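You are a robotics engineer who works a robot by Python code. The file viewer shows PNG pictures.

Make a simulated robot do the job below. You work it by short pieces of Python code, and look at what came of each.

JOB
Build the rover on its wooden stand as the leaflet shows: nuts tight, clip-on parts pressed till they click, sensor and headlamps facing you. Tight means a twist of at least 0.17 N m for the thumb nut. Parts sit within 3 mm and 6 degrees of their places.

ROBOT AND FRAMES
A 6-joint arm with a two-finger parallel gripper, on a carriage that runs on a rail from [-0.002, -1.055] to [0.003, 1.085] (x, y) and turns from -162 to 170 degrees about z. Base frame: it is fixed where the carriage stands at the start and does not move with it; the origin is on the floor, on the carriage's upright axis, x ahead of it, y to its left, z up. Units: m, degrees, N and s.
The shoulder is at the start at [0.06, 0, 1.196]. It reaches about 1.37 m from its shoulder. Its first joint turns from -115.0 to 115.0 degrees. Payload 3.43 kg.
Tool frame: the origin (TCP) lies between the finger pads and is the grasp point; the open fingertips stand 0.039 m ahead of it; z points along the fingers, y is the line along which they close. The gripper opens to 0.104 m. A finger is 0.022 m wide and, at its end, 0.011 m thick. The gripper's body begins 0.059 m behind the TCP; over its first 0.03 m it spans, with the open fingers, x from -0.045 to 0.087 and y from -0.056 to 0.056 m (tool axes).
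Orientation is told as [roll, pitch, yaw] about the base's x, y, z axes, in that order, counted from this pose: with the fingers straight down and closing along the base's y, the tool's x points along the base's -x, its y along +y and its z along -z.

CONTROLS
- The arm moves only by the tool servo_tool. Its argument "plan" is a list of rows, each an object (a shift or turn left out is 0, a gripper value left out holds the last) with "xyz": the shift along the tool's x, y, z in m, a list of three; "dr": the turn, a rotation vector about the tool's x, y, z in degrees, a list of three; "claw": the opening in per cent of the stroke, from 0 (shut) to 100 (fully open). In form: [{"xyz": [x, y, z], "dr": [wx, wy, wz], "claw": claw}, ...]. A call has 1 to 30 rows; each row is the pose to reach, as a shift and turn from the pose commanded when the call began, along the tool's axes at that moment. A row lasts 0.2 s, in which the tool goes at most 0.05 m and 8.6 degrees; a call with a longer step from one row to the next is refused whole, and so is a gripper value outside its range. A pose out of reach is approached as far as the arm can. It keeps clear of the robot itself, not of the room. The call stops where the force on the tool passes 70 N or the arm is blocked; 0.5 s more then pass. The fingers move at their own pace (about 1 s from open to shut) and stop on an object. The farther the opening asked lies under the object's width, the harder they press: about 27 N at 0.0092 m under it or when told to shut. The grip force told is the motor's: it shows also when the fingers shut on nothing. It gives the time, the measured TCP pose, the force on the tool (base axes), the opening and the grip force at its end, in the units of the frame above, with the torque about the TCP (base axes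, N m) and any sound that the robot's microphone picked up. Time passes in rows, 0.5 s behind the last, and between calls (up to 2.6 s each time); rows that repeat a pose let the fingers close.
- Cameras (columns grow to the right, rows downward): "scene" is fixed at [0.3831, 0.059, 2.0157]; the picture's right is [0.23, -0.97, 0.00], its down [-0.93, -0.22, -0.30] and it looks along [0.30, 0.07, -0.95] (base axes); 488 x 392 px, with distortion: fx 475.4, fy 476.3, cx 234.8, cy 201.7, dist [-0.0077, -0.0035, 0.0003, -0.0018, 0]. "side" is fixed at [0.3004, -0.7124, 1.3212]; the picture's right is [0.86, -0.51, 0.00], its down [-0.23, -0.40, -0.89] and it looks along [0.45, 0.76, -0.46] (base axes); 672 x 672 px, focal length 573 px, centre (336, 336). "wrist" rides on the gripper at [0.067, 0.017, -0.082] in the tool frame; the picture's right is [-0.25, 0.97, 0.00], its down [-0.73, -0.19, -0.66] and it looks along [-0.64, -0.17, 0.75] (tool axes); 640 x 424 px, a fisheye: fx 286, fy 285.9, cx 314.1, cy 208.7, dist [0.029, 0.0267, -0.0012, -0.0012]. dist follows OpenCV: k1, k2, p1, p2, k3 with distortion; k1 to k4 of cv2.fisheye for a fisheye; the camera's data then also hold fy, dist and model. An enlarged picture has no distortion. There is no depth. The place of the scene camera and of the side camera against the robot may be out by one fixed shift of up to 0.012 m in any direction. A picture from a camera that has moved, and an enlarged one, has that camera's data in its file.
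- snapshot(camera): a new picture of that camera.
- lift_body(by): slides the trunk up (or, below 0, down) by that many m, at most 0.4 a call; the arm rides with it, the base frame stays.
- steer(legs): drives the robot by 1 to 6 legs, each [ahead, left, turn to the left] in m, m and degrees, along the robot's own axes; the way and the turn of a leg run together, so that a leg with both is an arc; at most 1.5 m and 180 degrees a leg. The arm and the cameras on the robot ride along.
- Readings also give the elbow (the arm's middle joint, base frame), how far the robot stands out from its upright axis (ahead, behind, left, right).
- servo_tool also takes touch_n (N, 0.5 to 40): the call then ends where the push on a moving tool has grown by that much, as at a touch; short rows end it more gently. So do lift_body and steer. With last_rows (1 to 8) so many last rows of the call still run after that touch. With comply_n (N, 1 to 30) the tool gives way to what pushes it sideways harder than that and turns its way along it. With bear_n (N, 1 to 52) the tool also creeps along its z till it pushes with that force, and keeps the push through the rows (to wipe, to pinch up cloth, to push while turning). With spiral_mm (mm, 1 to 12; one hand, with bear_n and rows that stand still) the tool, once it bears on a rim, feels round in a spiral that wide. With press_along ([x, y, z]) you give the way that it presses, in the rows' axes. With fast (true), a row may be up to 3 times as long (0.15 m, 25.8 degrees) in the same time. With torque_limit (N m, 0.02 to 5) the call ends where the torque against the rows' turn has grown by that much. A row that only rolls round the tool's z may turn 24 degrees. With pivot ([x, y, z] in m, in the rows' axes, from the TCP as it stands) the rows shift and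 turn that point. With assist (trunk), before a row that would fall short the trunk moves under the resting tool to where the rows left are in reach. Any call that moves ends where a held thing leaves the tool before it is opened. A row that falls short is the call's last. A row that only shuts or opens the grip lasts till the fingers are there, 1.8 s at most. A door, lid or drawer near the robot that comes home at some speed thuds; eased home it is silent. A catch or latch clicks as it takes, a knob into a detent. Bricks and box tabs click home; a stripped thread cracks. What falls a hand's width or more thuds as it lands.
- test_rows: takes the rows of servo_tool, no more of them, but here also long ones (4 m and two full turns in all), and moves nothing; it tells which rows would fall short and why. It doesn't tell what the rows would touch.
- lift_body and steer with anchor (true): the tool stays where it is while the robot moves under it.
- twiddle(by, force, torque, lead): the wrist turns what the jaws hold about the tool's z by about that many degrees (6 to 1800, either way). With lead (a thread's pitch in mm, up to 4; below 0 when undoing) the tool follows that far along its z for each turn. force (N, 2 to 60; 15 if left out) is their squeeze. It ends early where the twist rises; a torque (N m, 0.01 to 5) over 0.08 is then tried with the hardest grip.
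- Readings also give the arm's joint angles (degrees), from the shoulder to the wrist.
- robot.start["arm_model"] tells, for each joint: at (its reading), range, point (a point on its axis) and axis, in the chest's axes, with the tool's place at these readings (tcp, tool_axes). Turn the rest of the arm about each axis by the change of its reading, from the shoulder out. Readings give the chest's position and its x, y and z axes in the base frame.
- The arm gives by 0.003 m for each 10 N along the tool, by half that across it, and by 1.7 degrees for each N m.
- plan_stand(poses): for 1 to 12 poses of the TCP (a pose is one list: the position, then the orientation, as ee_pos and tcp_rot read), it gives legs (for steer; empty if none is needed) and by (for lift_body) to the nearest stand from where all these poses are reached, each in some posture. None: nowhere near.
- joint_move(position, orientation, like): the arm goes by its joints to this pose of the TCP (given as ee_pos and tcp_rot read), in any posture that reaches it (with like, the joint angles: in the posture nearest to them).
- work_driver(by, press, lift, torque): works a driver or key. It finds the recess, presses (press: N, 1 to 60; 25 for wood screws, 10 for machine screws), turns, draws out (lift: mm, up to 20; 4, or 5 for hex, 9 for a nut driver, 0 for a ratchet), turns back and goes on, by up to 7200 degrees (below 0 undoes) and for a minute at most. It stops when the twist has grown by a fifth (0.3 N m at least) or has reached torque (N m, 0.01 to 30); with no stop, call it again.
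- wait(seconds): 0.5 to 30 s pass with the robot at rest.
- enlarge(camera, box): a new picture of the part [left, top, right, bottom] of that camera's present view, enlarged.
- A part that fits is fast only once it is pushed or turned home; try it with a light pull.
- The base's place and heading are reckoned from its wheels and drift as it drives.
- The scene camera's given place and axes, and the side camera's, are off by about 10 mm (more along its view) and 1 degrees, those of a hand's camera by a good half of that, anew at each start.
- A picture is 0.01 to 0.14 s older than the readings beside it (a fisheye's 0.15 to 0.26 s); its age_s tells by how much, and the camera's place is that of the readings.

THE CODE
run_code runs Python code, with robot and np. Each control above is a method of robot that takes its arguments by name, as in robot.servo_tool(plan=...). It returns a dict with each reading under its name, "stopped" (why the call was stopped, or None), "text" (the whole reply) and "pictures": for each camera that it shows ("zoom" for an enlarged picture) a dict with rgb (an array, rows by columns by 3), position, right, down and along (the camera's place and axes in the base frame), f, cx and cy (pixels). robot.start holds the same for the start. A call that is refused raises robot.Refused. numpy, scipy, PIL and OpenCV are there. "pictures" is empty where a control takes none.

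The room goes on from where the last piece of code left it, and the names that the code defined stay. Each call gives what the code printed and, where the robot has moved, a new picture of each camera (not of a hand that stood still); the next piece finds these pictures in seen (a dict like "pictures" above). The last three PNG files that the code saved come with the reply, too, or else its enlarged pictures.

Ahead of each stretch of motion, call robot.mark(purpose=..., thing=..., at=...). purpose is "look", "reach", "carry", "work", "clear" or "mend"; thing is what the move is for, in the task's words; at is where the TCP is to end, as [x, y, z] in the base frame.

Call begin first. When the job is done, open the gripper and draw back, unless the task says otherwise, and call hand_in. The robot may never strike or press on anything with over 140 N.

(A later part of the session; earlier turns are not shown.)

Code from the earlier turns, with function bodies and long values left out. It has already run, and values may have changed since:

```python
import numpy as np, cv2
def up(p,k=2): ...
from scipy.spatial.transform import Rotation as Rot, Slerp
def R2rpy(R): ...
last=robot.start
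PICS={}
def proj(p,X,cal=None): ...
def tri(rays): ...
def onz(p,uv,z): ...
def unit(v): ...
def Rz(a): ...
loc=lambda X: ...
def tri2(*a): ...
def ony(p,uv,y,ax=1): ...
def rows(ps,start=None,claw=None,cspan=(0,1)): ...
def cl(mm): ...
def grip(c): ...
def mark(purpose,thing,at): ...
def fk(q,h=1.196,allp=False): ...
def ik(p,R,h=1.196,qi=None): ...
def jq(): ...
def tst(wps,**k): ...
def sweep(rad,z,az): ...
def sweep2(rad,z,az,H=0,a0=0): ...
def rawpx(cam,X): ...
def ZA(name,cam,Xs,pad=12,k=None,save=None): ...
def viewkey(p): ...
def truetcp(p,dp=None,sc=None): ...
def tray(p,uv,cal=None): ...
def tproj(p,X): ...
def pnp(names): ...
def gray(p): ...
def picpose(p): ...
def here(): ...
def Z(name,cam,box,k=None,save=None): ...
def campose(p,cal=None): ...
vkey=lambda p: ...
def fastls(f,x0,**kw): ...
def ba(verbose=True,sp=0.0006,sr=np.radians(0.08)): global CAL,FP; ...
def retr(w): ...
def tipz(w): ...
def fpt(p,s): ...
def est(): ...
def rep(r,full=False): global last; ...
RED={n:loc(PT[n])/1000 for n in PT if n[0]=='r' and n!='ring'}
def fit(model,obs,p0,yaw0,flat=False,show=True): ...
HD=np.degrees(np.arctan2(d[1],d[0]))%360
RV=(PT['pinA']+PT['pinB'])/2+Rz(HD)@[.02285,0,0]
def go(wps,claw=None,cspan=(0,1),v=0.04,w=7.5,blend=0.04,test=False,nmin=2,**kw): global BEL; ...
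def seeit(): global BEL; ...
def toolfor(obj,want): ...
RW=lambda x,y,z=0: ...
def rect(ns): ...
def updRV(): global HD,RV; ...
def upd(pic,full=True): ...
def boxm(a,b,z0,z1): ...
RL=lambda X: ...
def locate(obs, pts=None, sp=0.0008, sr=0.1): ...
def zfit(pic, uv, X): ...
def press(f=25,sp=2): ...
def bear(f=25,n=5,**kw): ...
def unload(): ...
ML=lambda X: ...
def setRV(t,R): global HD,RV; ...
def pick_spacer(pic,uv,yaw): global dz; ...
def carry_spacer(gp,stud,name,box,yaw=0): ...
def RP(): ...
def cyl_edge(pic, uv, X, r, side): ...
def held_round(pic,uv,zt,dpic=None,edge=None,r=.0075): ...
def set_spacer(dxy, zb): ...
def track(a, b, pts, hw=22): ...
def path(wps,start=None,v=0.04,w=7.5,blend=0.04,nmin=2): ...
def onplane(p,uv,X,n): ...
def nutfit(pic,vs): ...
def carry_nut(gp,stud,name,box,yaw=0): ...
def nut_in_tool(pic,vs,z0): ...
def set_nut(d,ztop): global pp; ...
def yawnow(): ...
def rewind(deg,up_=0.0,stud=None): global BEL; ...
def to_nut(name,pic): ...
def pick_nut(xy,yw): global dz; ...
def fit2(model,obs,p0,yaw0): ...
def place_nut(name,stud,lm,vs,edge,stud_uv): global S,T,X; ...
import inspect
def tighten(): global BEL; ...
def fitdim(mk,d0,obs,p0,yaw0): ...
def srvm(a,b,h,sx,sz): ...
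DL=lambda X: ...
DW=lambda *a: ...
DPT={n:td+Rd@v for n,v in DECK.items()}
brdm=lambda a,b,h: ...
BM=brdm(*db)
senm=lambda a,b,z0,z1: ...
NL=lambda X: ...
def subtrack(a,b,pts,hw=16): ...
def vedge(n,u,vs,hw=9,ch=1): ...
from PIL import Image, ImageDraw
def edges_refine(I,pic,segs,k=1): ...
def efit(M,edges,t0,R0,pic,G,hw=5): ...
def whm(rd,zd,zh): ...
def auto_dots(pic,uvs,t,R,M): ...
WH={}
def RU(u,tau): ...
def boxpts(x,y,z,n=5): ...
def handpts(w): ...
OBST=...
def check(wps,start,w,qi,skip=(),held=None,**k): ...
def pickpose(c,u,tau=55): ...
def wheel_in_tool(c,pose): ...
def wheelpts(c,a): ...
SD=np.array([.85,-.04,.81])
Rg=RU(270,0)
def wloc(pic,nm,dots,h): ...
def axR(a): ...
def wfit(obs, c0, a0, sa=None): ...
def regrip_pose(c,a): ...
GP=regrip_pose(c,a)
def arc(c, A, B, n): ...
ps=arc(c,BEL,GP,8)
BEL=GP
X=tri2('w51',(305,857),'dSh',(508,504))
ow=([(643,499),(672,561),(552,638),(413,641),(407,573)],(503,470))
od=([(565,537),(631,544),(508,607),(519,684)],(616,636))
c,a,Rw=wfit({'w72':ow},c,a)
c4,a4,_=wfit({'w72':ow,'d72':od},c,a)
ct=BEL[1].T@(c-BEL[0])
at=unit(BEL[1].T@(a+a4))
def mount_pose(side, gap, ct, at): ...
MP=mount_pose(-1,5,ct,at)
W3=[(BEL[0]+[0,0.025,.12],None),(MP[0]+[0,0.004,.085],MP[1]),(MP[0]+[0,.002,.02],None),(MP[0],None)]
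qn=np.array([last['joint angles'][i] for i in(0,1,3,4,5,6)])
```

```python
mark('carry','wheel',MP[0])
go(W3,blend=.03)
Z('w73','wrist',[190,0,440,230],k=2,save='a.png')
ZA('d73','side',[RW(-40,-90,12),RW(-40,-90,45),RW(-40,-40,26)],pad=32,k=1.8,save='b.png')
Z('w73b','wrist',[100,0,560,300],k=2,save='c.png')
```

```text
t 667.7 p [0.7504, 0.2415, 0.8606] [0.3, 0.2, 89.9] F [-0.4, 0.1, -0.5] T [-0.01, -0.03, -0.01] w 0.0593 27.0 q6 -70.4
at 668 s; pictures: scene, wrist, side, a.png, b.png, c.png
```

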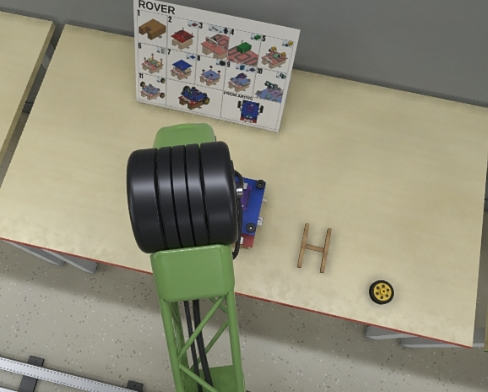

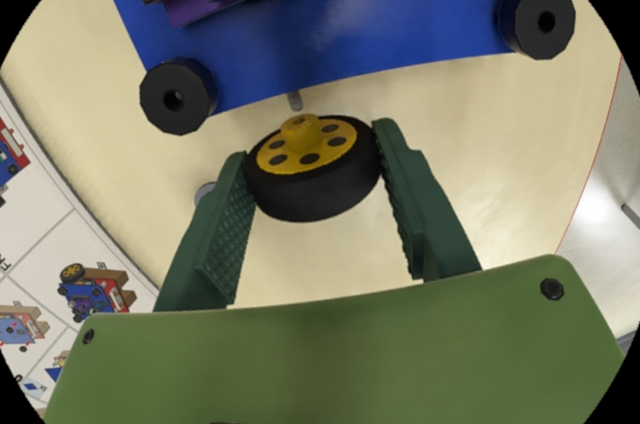

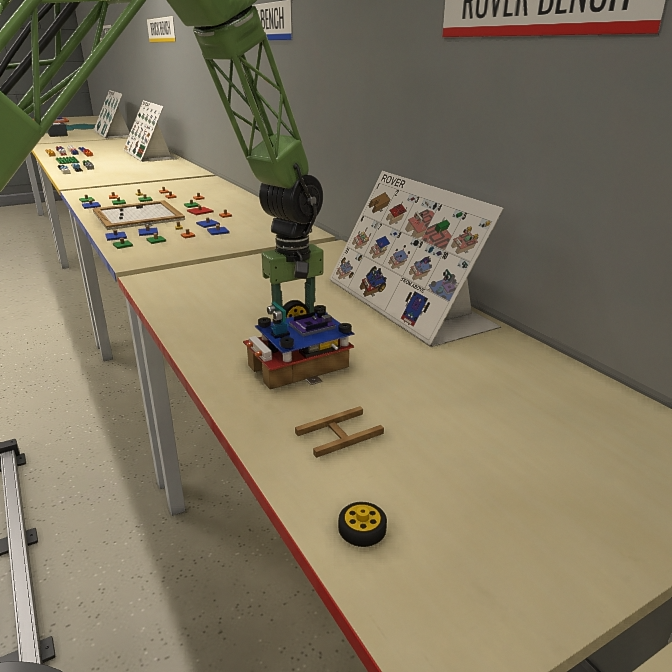

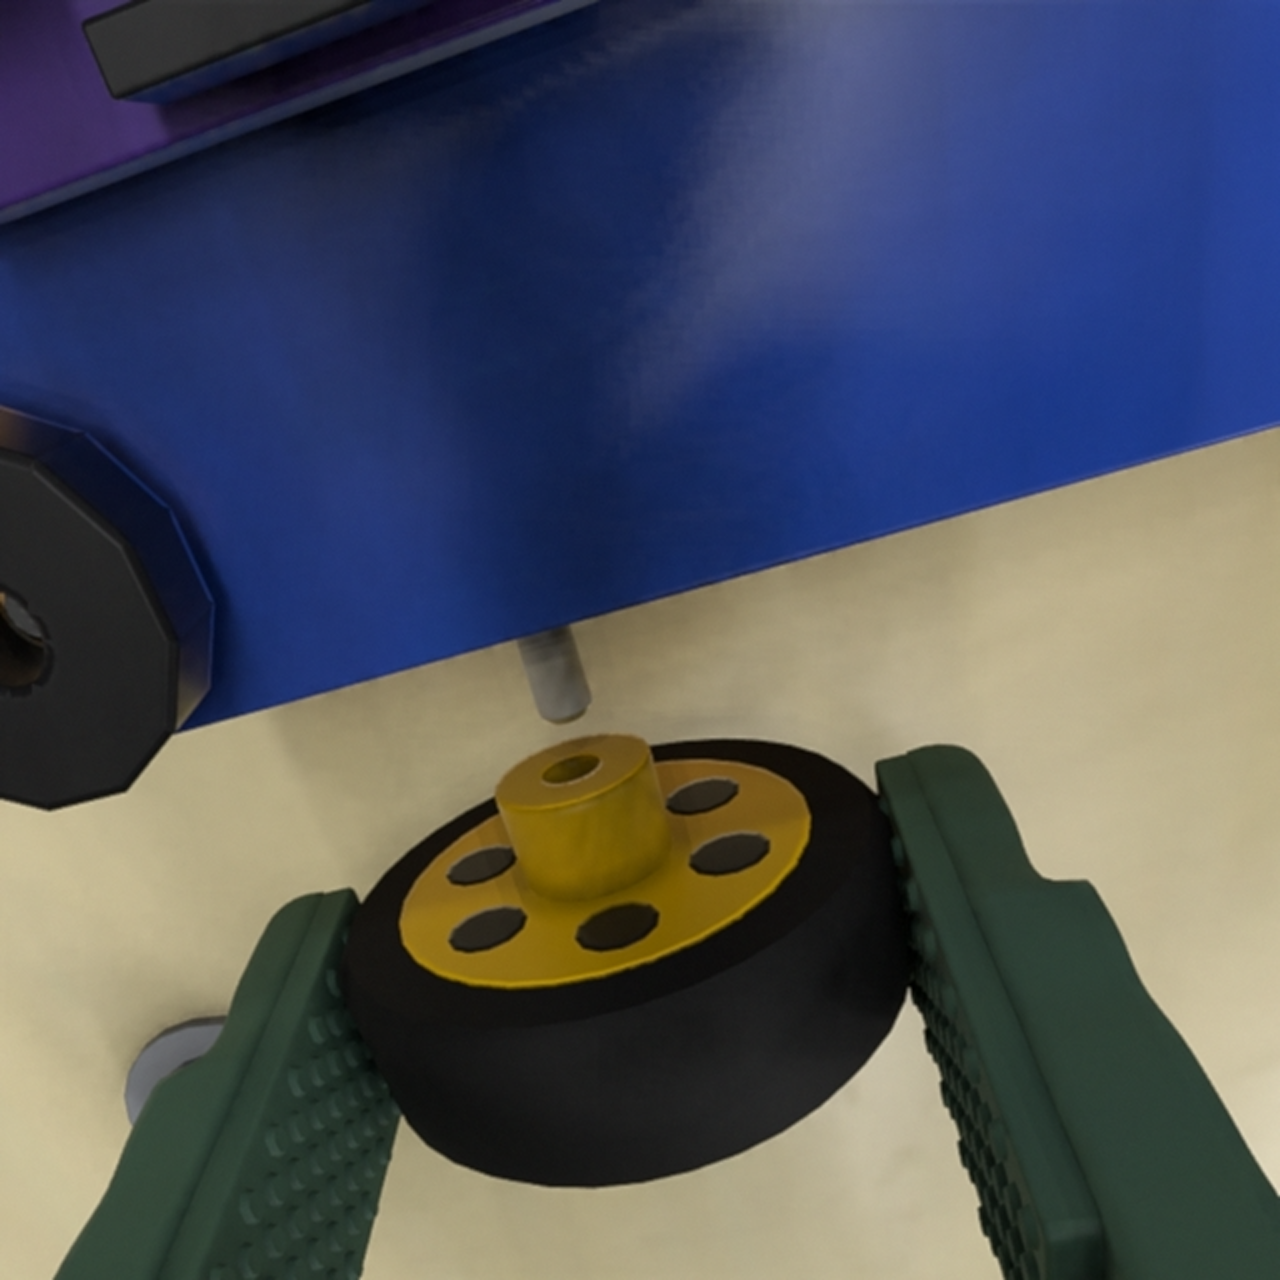

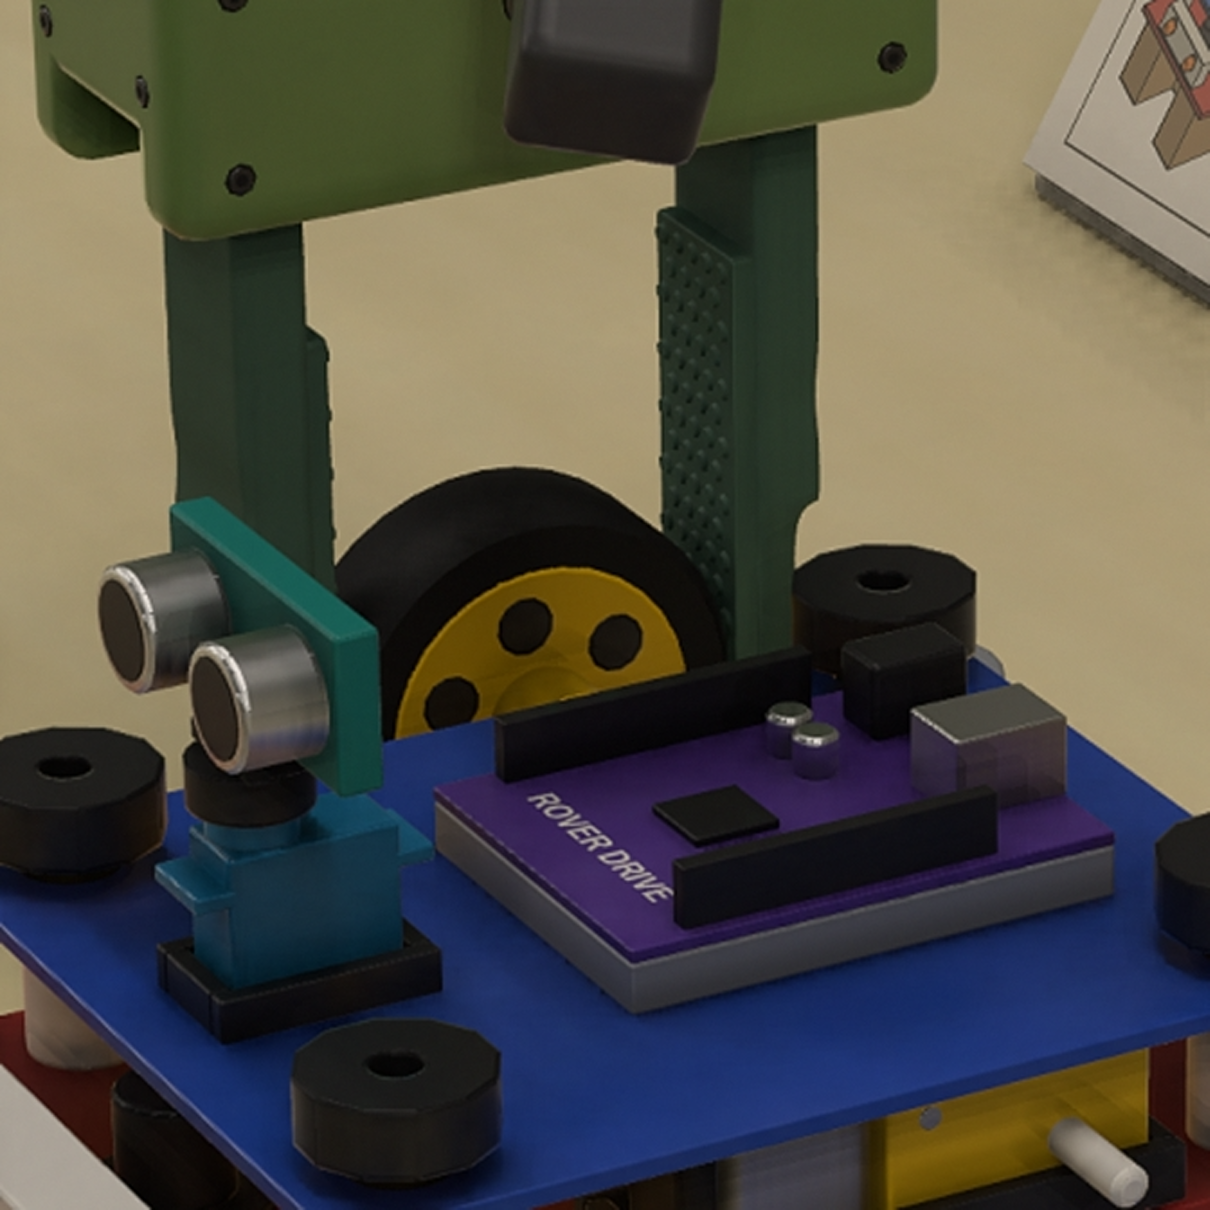

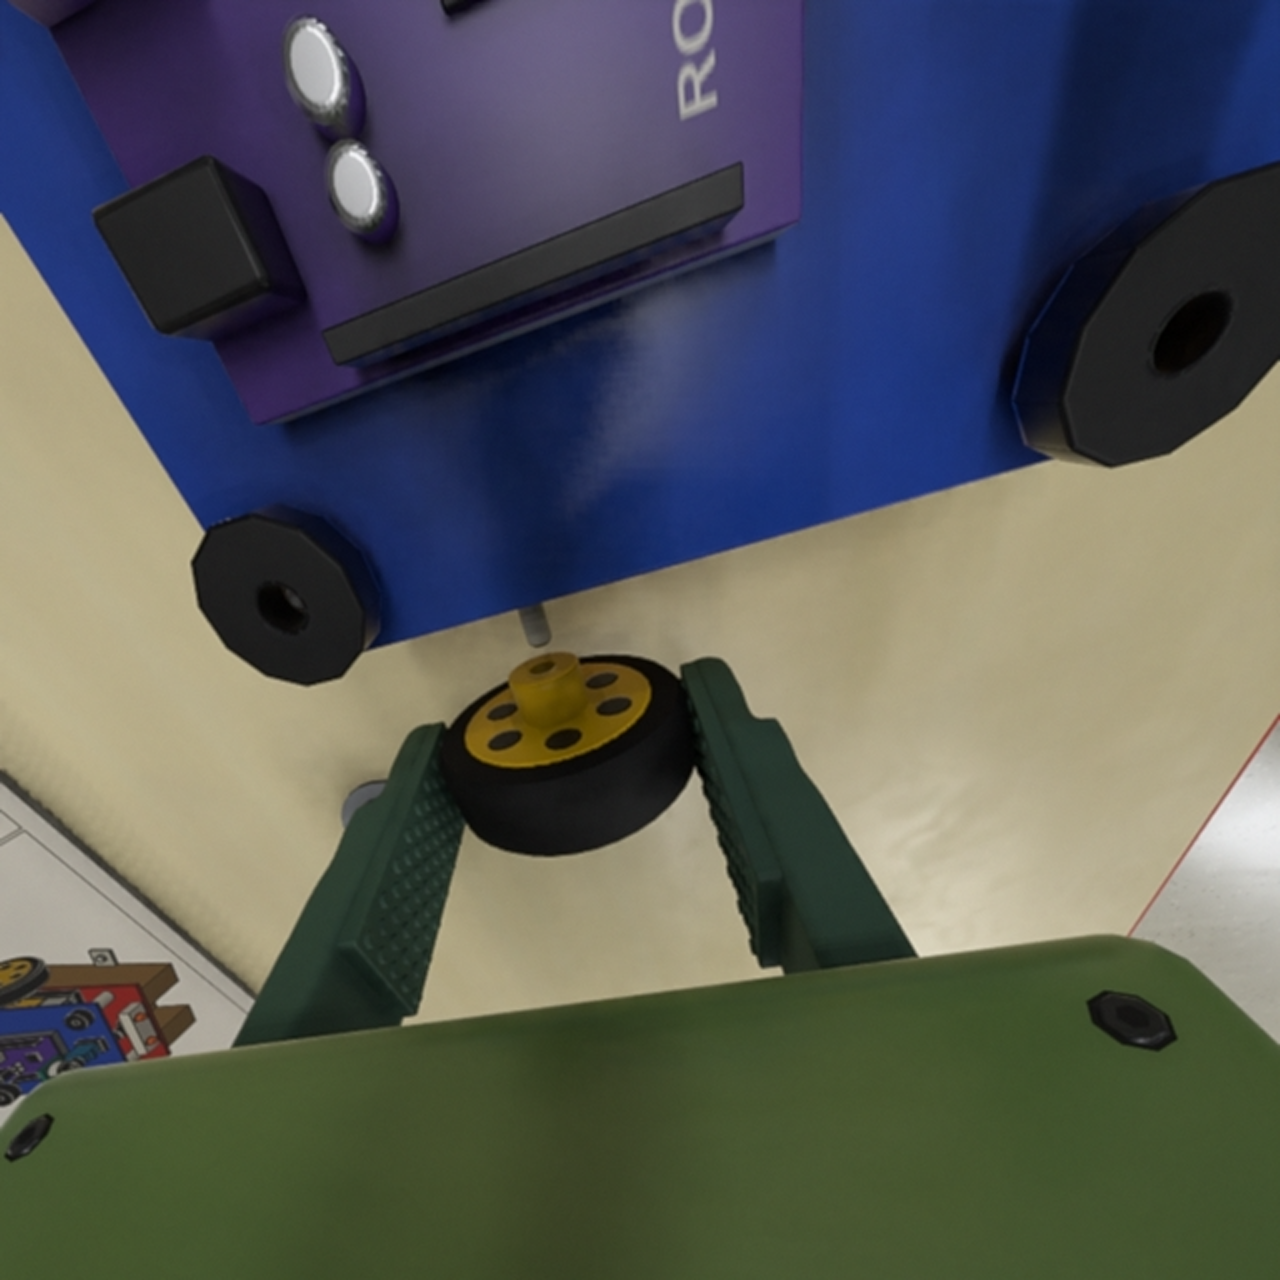

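```python
tB,RB=fit2(BM,{'d73':{'tFR':(434,788),'tFL':(634,951),'tBL':(1113,833),'bFL':(634,1014),'bBL':(1113,894)},'s66':{'tFR':(402,379),'tFL':(579,411),'tBL':(623,201),'tBR':(449,168)}},DW(-16.7,0,.4),180.2);print(DL(tB))
LM={**RP(),**DPT,**{f'n{i}':RW(*(RED[f'rs{i}'][:2]*1000),39.3) for i in(1,2,3,4)},**{'B'+n:tB+RB@v for n,v in BM.items()}}
print(proj('d73',LM['n3']),proj('d73',LM['n2']),proj('d73',LM['n1']))
locate({'w73b':{'n3':(281,608),'n2':(1192,333),'BtFR':(800,222),'BtBR':(255,424)}},LM,sp=.0012)
ow=([(702,796),(729,854),(617,927),(488,929),(481,866)],(570,770));od=([(525,627),(615,642),(452,706)],None)
c0=BEL[0]+BEL[1]@ct;a0=BEL[1]@at
c,a,_=wfit({'w73':ow},c0,a0);print(RL(c+a*.0202),BEL[1].T@(c-BEL[0]))
c4,a4,_=wfit({'w73':ow,'d73':od},c0,a0);print(RL(c4+a4*.0202),BEL[1].T@(c4-BEL[0]))
for uv in [(546,635),(565,710),(568,719)]:print(RL(onz('w73',uv,RV[2]+.01165)))
print(RL(onz('w73',(570,770),RV[2]+.01165)))
```

```text
fit2 [  0.7388   0.1442 180.5045] rms 1.9 []
[-16.7081  -0.0207   0.4   ]
[880.946 579.906] [ 62.5925 766.4456] [ 393.3863 1063.6465]
dp [-0.05  0.54  0.23  0.02  0.06  0.14] [('BtBR', [2.0, 3.0])]
wheel [0.7497 0.2419 0.8389] heading -89.72 elev 0.21 rms 0.39
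[-41.57 -77.65  10.52] [ 0.0011 -0.      0.022 ]
wheel [0.75   0.2423 0.8378] heading -89.56 elev 0.19 rms 1.45
[-41.84 -78.14   9.39] [ 0.0006 -0.0003  0.0232]
[-39.86 -64.44  11.65]
[-40.18 -71.41  11.65]
[-40.15 -72.3   11.65]
[-41.42 -77.18  11.65]
at 668 s; pictures: none, as the robot has not moved
```

```python
hubL=np.array([-41.75,-78.1,9.45])
seatL=np.array([-40.15,-62.0,11.45])
pp=BEL[0]+Rz(HD)@(seatL-hubL)/1000;Rp=Rz(-.25)@BEL[1];axw=Rz(HD)[:,1]
mark('work','wheel',pp)
go([(pp-axw*.0125,Rp),(pp+axw*.002,None)],v=.003,blend=0,touch_n=6)
print('short of seat',Rz(HD).T@(est()[0]-pp)*1000, last.get('heard'))
Z('w74','wrist',[190,0,440,230],k=2,save='a.png')
ZA('d74','side',[RW(-40,-90,12),RW(-40,-90,45),RW(-40,-40,26)],pad=32,k=1.8,save='b.png')
```

```text
t 669.8 p [0.7486, 0.2258, 0.8629] [0.3, 0.0, 89.6] F [-0.2, 4.0, 0.0] T [0.16, 0.01, -0.08] w 0.0593 26.9 q6 -72.0 ['heard: snap']
short of seat [-0.6283  1.5685 -0.6018] snap
at 670 s; pictures: scene, wrist, side, a.png, b.png
```

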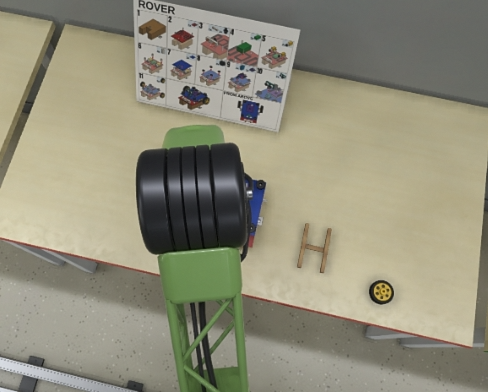

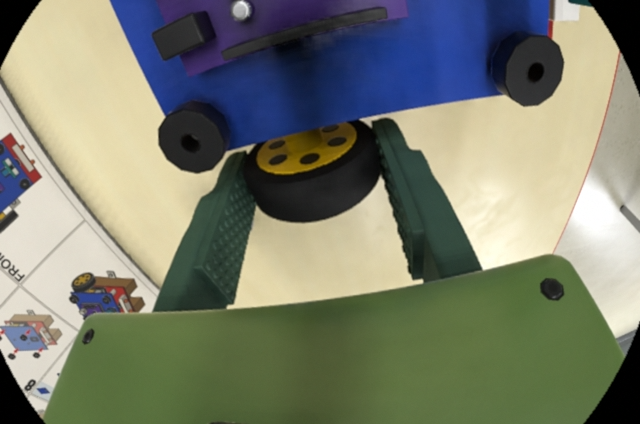

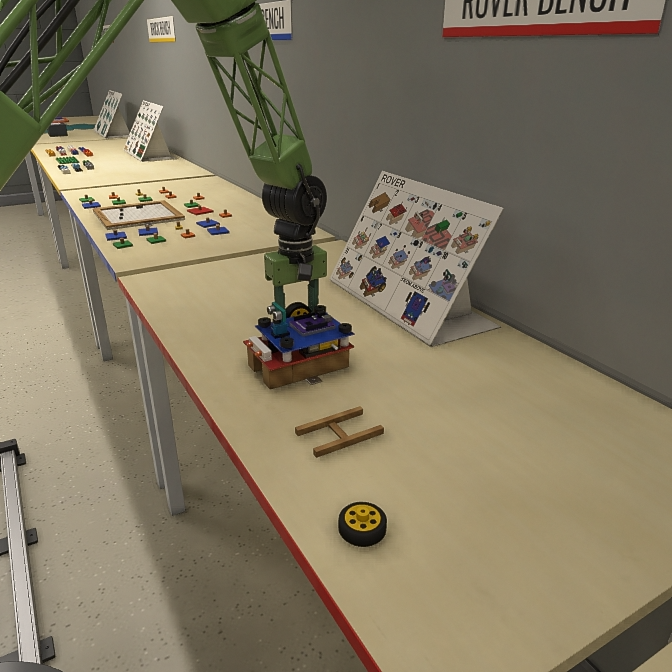

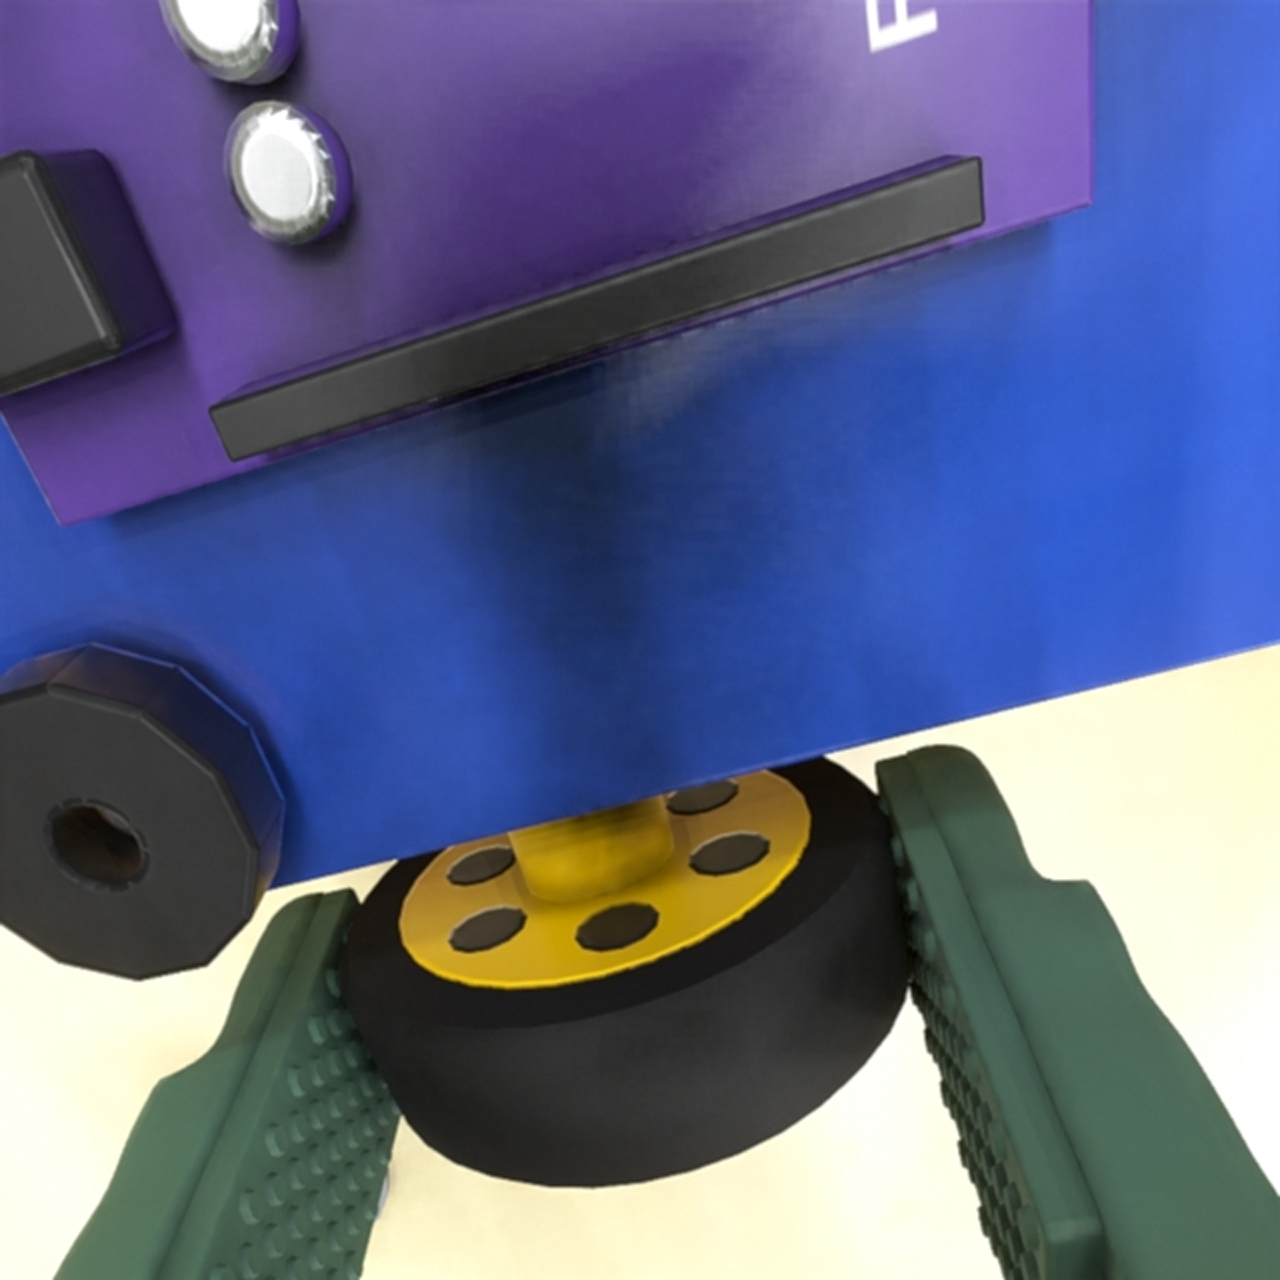

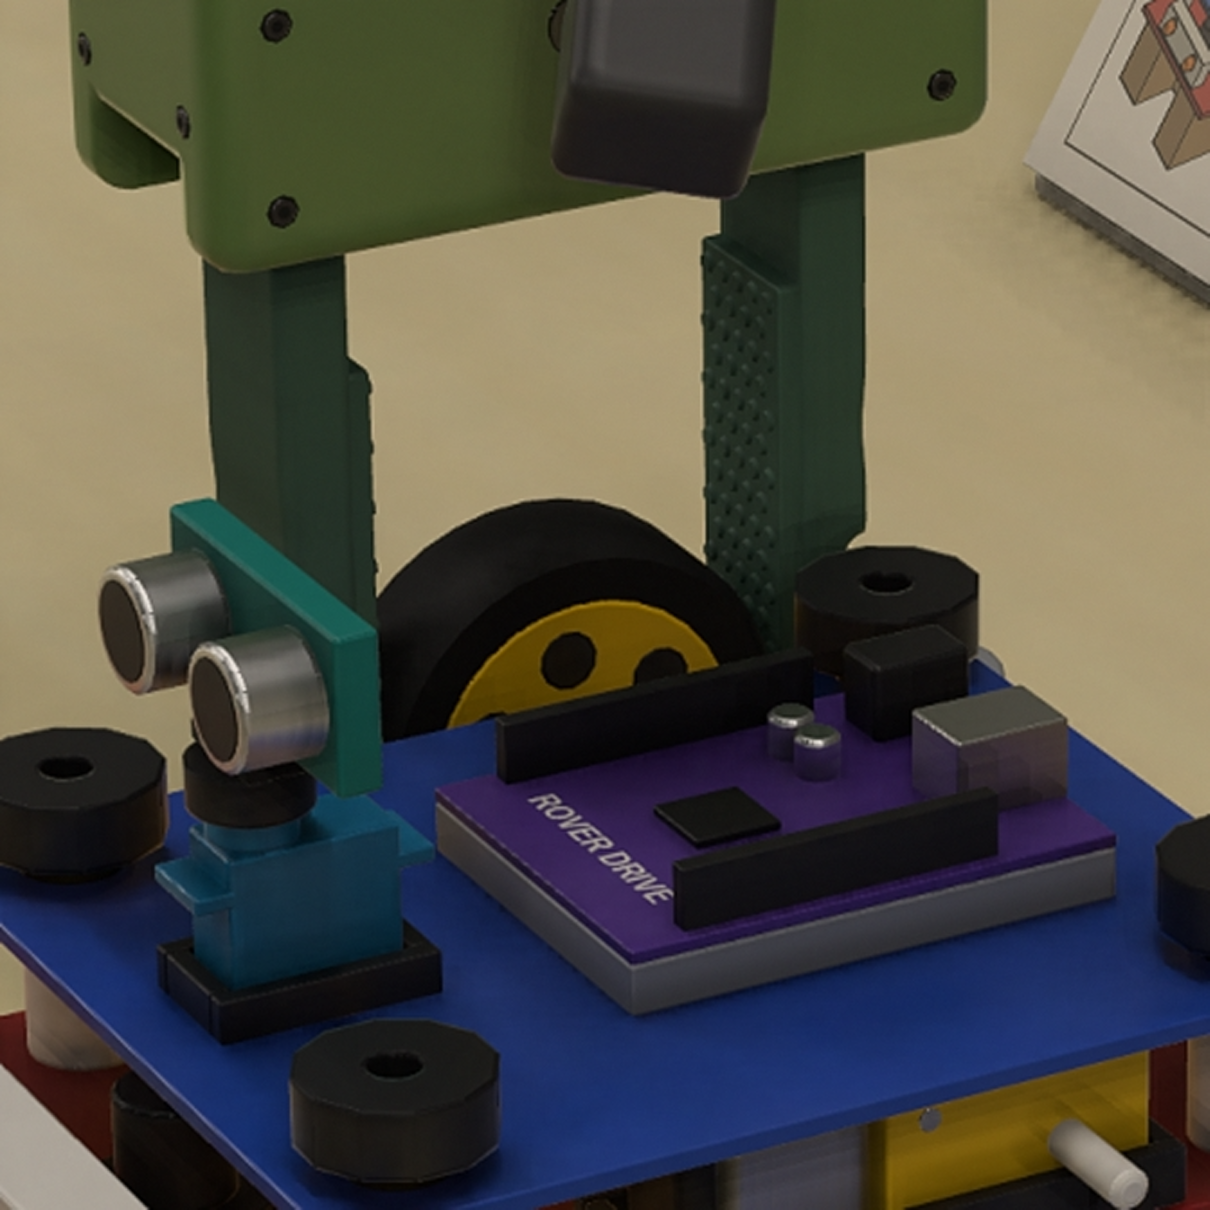

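```python
OBST['whL']=([.717,.205,.809],[.780,.237,.871]);OBST['wh2']=([9,9,9],[9.1,9.1,9.1])
qn=np.array([last['joint angles'][i] for i in(0,1,3,4,5,6)])
c1=WH['wh1'][0];PK=pickpose(c1,205);cw,aw=wheel_in_tool(c1,PK);cw=cw+[.001,0,-.0003]
pre=PK[0]-PK[1][:,2]*.035+[0,0,.008]
W1=[(BEL[0]+[0,.002,.062],None),(np.array([.745,.03,.94]),RU(240,18)),(pre+[0.03,.04,.05],RU(210,48)),(pre,PK[1])]
st,q=check(W1,BEL,.072,qn,blend=.025,skip=['whL'])
st,q=check([PK],st,.068,q,skip=['wh1'])
SD=np.array([.80,-.16,.8085]);Rs_=RU(100,-29);SP_=(SD-Rs_@cw,Rs_)
W2=[(PK[0]+[0,0,.035],None),(SP_[0]+[-.02,-.01,.05],RU(108,-22)),(SP_[0]+[0,0,.007],Rs_)]
st,q=check(W2,st,.06,q,skip=['wh1'],held=wheelpts(cw,aw),blend=.02,w=6.5)
Rg=RU(100,6);GP=(SD-Rg[:,2]*(tipz(.06)-.009),Rg)
st,q=check([GP],st,.068,q,skip=['wh1'])
MP=mount_pose(1,5,ct,at)
W3=[(GP[0]+[0,0.005,.03],None),(MP[0]+[0,-0.03,.003],MP[1]),(MP[0],None)]
st,q=check(W3,st,.06,q,skip=['wh1'],held=wheelpts(ct,at),blend=.03)
print(robot.test_rows(plan=rows([(W1[0][0],BEL[1]),W1[1],W1[2],W1[3],PK,(W2[0][0],PK[1]),W2[1],SP_,GP,W3[1],MP],start=BEL))['text'])
```

```text
19 rows; q min [-18.  52. 106. -36.  10. -71.] max [ 13.  68. 115.  -0.  60.  -4.] step [ 3.  3.  2.  9.  4. 12.] end [ 13.  68. 106. -36.  60.  -4.]
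   {('fing', 'table'): 29, ('fing', 'rover'): -2, ('fing', 'sensor'): 6, ('fing', 'wh1'): 7}
4 rows; q min [ 13.  68. 106. -38.  57.  -4.] max [ 14.  70. 108. -36.  59.  -2.] step [1. 1. 1. 1. 2. 1.] end [ 14.  70. 108. -38.  57.  -2.]
   {('fing', 'table'): 2, ('body', 'table'): 26}
Traceback (most recent call last):
  File "code163", line 10, in <module>
    st,q=check(W2,st,.06,q,skip=['wh1'],held=wheelpts(cw,aw),blend=.02,w=6.5)
         ~~~~~^^^^^^^^^^^^^^^^^^^^^^^^^^^^^^^^^^^^^^^^^^^^^^^^^^^^^^^^^^^^^^^
TypeError: check() got multiple values for argument 'w'
at 670 s; pictures: none, as the robot has not moved
```

```python
W1=[(BEL[0]+[0.003,.003,.066],None),(np.array([.76,.03,.945]),RU(240,18)),(pre+[0.03,.04,.05],RU(210,48)),(pre,PK[1])]
st,q=check(W1,BEL,.072,qn,blend=.025,skip=['whL'])
st,q=check([PK],st,.068,q,skip=['wh1'])
st,q=check(W2,st,.06,q,skip=['wh1'],held=wheelpts(cw,aw),blend=.02)
Rg=RU(100,6);GP=(SD-Rg[:,2]*(tipz(.06)-.009),Rg)
st,q=check([GP],st,.068,q,skip=['wh1'])
MP=mount_pose(1,5,ct,at)
W3=[(GP[0]+[0,0.005,.03],None),(MP[0]+[0,-0.03,.003],MP[1]),(MP[0],None)]
st,q=check(W3,st,.06,q,skip=['wh1'],held=wheelpts(ct,at),blend=.03)
print(robot.test_rows(plan=rows([(W1[0][0],BEL[1]),W1[1],W1[2],W1[3],PK,(W2[0][0],PK[1]),W2[1],SP_,GP,W3[1],MP],start=BEL))['text'])
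```

```text
19 rows; q min [-18.  52. 106. -36.  10. -71.] max [ 13.  68. 114.  -0.  60.  -4.] step [ 3.  3.  1.  9.  4. 12.] end [ 13.  68. 106. -36.  60.  -4.]
   {('fing', 'table'): 29, ('fing', 'rover'): -2, ('fing', 'sensor'): 15, ('fing', 'wh1'): 7}
4 rows; q min [ 13.  68. 106. -38.  57.  -4.] max [ 14.  70. 108. -36.  59.  -2.] step [1. 1. 1. 1. 2. 1.] end [ 14.  70. 108. -38.  57.  -2.]
   {('fing', 'table'): 2, ('body', 'table'): 26}
22 rows; q min [  3.  57. 108. -98.  16.  -2.] max [ 14.  69. 117. -27.  57. 169.] step [ 2.  2.  2. 15.  4. 22.] end [  3.  62. 113. -94.  28. 169.]
   {('fing', 'table'): 16, ('held', 'table'): 5}
8 rows; q min [  4.  61. 107. -92.  10.  45.] max [ 14.  62. 112.  21.  26. 167.] step [ 2.  0.  1. 44.  7. 46.] end [ 14.  61. 107.  21.  15.  45.]
   {('fing', 'table'): 17, ('fing', 'H'): 26}
10 rows; q min [ -4.  57. 107.   0.   5.  46.] max [ 14.  60. 118.  21.  16.  94.] step [ 3.  2.  3.  8.  3. 14.] end [ -4.  57. 118.   0.   5.  94.]
   {('fing', 'rover'): 16, ('held', 'table'): 11, ('held', 'rover'): 5, ('held', 'H'): 25}
every row is in reach
at 670 s; pictures: scene, wrist, side
```

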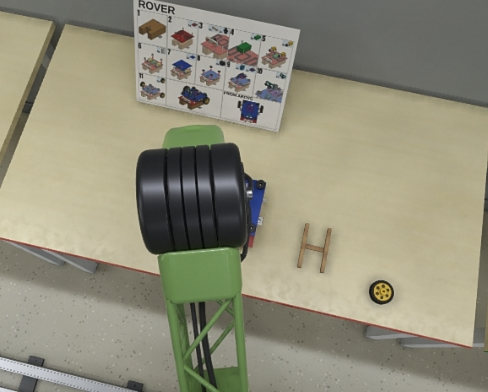

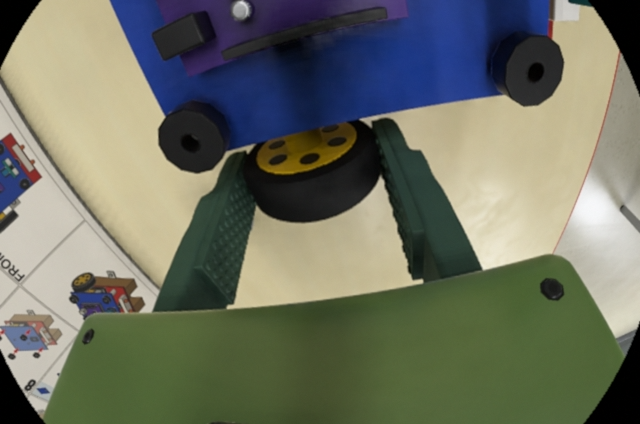

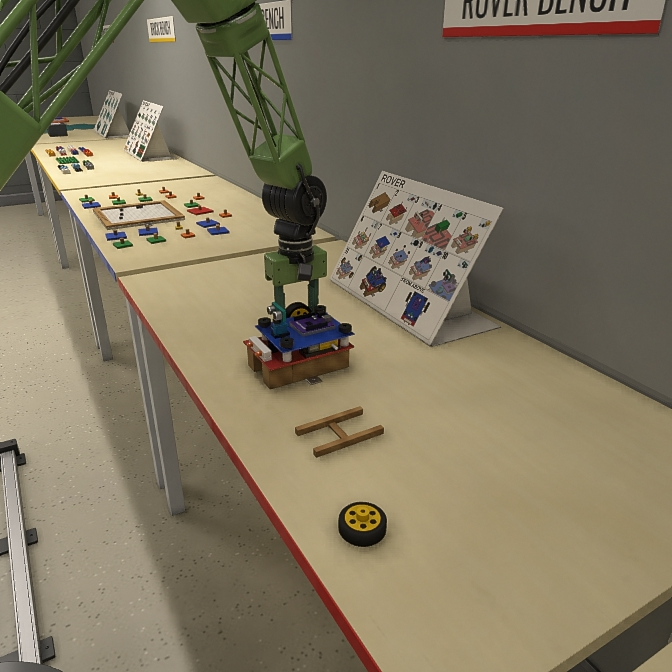

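```python
exec(inspect.getsource(check).replace('h=1.1955','h=0.9954'))
print(qn,ik(BEL[0],BEL[1],h=.9954,qi=qn))
for SDx,u in [((.80,-.16),100),((.84,-.14),95),((.85,-.10),90)]:
    SD=np.array([*SDx,.8085]);Rs_=RU(u,-29);SP_=(SD-Rs_@cw,Rs_);print('--',SDx,u)
    st,q=check(W1,BEL,.072,qn,blend=.025,skip=['whL'])
    st,q=check([PK],st,.068,q,skip=['wh1'])
    W2=[(PK[0]+[0,0,.035],None),(SP_[0]+[-.02,-.01,.05],RU(u+8,-22)),(SP_[0]+[0,0,.007],Rs_)]
    st,q=check(W2,st,.06,q,skip=['wh1'],held=wheelpts(cw,aw),blend=.02)
    Rg=RU(u,6);GP=(SD-Rg[:,2]*(tipz(.06)-.009),Rg)
    st,q=check([GP],st,.068,q,skip=['wh1'])
    W3=[(GP[0]+[0,0.005,.03],None),(MP[0]+[0,-0.03,.003],MP[1]),(MP[0],None)]
    st,q=check(W3,st,.06,q,skip=['wh1'],held=wheelpts(ct,at),blend=.03)
```

```text
[-18.2  41.9 114.1   0.3  24.3 -72. ] (array([-18.1058,  41.8571, 114.0175,  -0.0911,  24.4576, -71.6199]), np.float64(7.288512099040579e-26))
-- (0.8, -0.16) 100
19 rows; q min [-18.  37. 111. -33.  26. -72.] max [ 13.  52. 114.  -0.  69. -11.] step [3. 3. 1. 5. 4. 8.] end [ 13.  52. 111. -33.  69. -11.]
   {('fing', 'table'): 29, ('fing', 'rover'): -2, ('fing', 'sensor'): 15, ('fing', 'wh1'): 7}
4 rows; q min [ 13.  52. 112. -35.  65. -11.] max [ 14.  53. 114. -33.  68.  -9.] step [1. 1. 1. 1. 2. 1.] end [ 14.  53. 114. -35.  65.  -9.]
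   {('fing', 'table'): 2, ('body', 'table'): 26}
22 rows; q min [  3.  40. 112. -69.  23. -10.] max [ 14.  52. 118. -20.  67. 141.] step [ 2.  2.  1. 10.  4. 17.] end [  3.  46. 115. -69.  30. 141.]
   {('fing', 'table'): 16, ('held', 'table'): 5}
8 rows; q min [  4.  45. 109. -66.  22.  56.] max [ 14.  46. 115.  12.  29. 137.] step [ 2.  0.  1. 20.  3. 21.] end [ 14.  46. 109.  12.  28.  56.]
   {('fing', 'table'): 17, ('fing', 'H'): 26}
10 rows; q min [ -4.  40. 109.   0.  21.  56.] max [ 14.  45. 119.  11.  29.  94.] step [3. 2. 3. 3. 2. 8.] end [ -4.  41. 119.   0.  21.  94.]
   {('fing', 'rover'): 16, ('held', 'table'): 11, ('held', 'rover'): 5, ('held', 'H'): 25}
-- (0.84, -0.14) 95
19 rows; q min [-18.  37. 111. -33.  26. -72.] max [ 13.  52. 114.  -0.  69. -11.] step [3. 3. 1. 5. 4. 8.] end [ 13.  52. 111. -33.  69. -11.]
   {('fing', 'table'): 29, ('fing', 'rover'): -2, ('fing', 'sensor'): 15, ('fing', 'wh1'): 7}
4 rows; q min [ 13.  52. 112. -35.  65. -11.] max [ 14.  53. 114. -33.  68.  -9.] step [1. 1. 1. 1. 2. 1.] end [ 14.  53. 114. -35.  65.  -9.]
   {('fing', 'table'): 2, ('body', 'table'): 26}
23 rows; q min [  2.  42. 108. -58.  28. -10.] max [ 14.  52. 114. -19.  67. 135.] step [ 2.  2.  1.  8.  3. 14.] end [  2.  48. 108. -58.  35. 135.]
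   {('fing', 'table'): 15, ('held', 'table'): 5}
8 rows; q min [  2.  47. 104. -55.  26.  63.] max [ 12.  48. 108.  11.  33. 132.] step [ 2.  0.  1. 16.  3. 16.] end [ 12.  48. 104.  11.  31.  63.]
   {('fing', 'table'): 17}
10 rows; q min [ -4.  40. 104.   0.  21.  64.] max [ 12.  47. 119.  11.  31.  94.] step [3. 2. 4. 3. 3. 7.] end [ -4.  41. 119.   0.  21.  94.]
   {('fing', 'rover'): 16, ('held', 'table'): 11, ('held', 'rover'): 5}
-- (0.85, -0.1) 90
19 rows; q min [-18.  37. 111. -33.  26. -72.] max [ 13.  52. 114.  -0.  69. -11.] step [3. 3. 1. 5. 4. 8.] end [ 13.  52. 111. -33.  69. -11.]
   {('fing', 'table'): 29, ('fing', 'rover'): -2, ('fing', 'sensor'): 15, ('fing', 'wh1'): 7}
4 rows; q min [ 13.  52. 112. -35.  65. -11.] max [ 14.  53. 114. -33.  68.  -9.] step [1. 1. 1. 1. 2. 1.] end [ 14.  53. 114. -35.  65.  -9.]
   {('fing', 'table'): 2, ('body', 'table'): 26}
23 rows; q min [ -1.  43. 106. -51.  32. -10.] max [ 14.  52. 114. -17.  67. 136.] step [ 2.  2.  2.  6.  3. 13.] end [ -1.  48. 106. -51.  39. 136.]
   {('fing', 'table'): 16, ('fing', 'H'): 30, ('held', 'table'): 5, ('held', 'H'): 25}
8 rows; q min [ -1.  47. 104. -48.  28.  71.] max [  9.  48. 106.  12.  37. 133.] step [ 2.  0.  0. 15.  4. 15.] end [  9.  48. 104.  12.  30.  71.]
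   {('fing', 'table'): 17}
10 rows; q min [ -4.  40. 104.   0.  21.  71.] max [  9.  47. 119.  12.  31.  94.] step [3. 2. 3. 3. 3. 5.] end [ -4.  41. 119.   0.  21.  94.]
   {('fing', 'table'): 29, ('fing', 'rover'): 16, ('held', 'table'): 9, ('held', 'rover'): 5}
at 670 s; pictures: none, as the robot has not moved
```

```python
SD=np.array([.83,-.14,.8085]);Rs_=RU(95,-29);SP_=(SD-Rs_@cw,Rs_)
mark('clear','wheel',W1[0][0])
r=grip(cl(72));print(r.get('heard'))
mark('reach','wheel',PK[0])
go(W1,blend=.025);print(last.get('heard'))
Z('w75','wrist',[200,20,430,230],k=1.8,save='a.png')
ZA('d75','side',[RW(80,-60,0),RW(80,60,0),RW(-85,60,0),RW(-85,-60,40),RW(40,0,85)],pad=8,k=1.6,save='b.png')
ZA('s75','scene',[RW(85,-95,0),RW(85,70,0),RW(-85,70,0),RW(-85,-95,40)],pad=8,k=2.4,save='c.png')
```

```text
t 671.1 p [0.7486, 0.2259, 0.8628] [0.3, 0.0, 89.5] F [-0.2, 0.2, 0.7] T [0.01, 0.01, 0.04] w 0.0718 0.0 q6 -72.0 ['mean force: [0.06, 0.0, -0.09]']
None
t 675.2 p [0.6322, -0.2424, 0.8373] [-0.1, 54.9, 25.0] F [0.4, -0.8, -0.2] T [-0.01, -0.03, 0.02] w 0.0718 0.0 q6 -11.2 
None
at 675 s; pictures: scene, wrist, side, a.png, b.png, c.png
```

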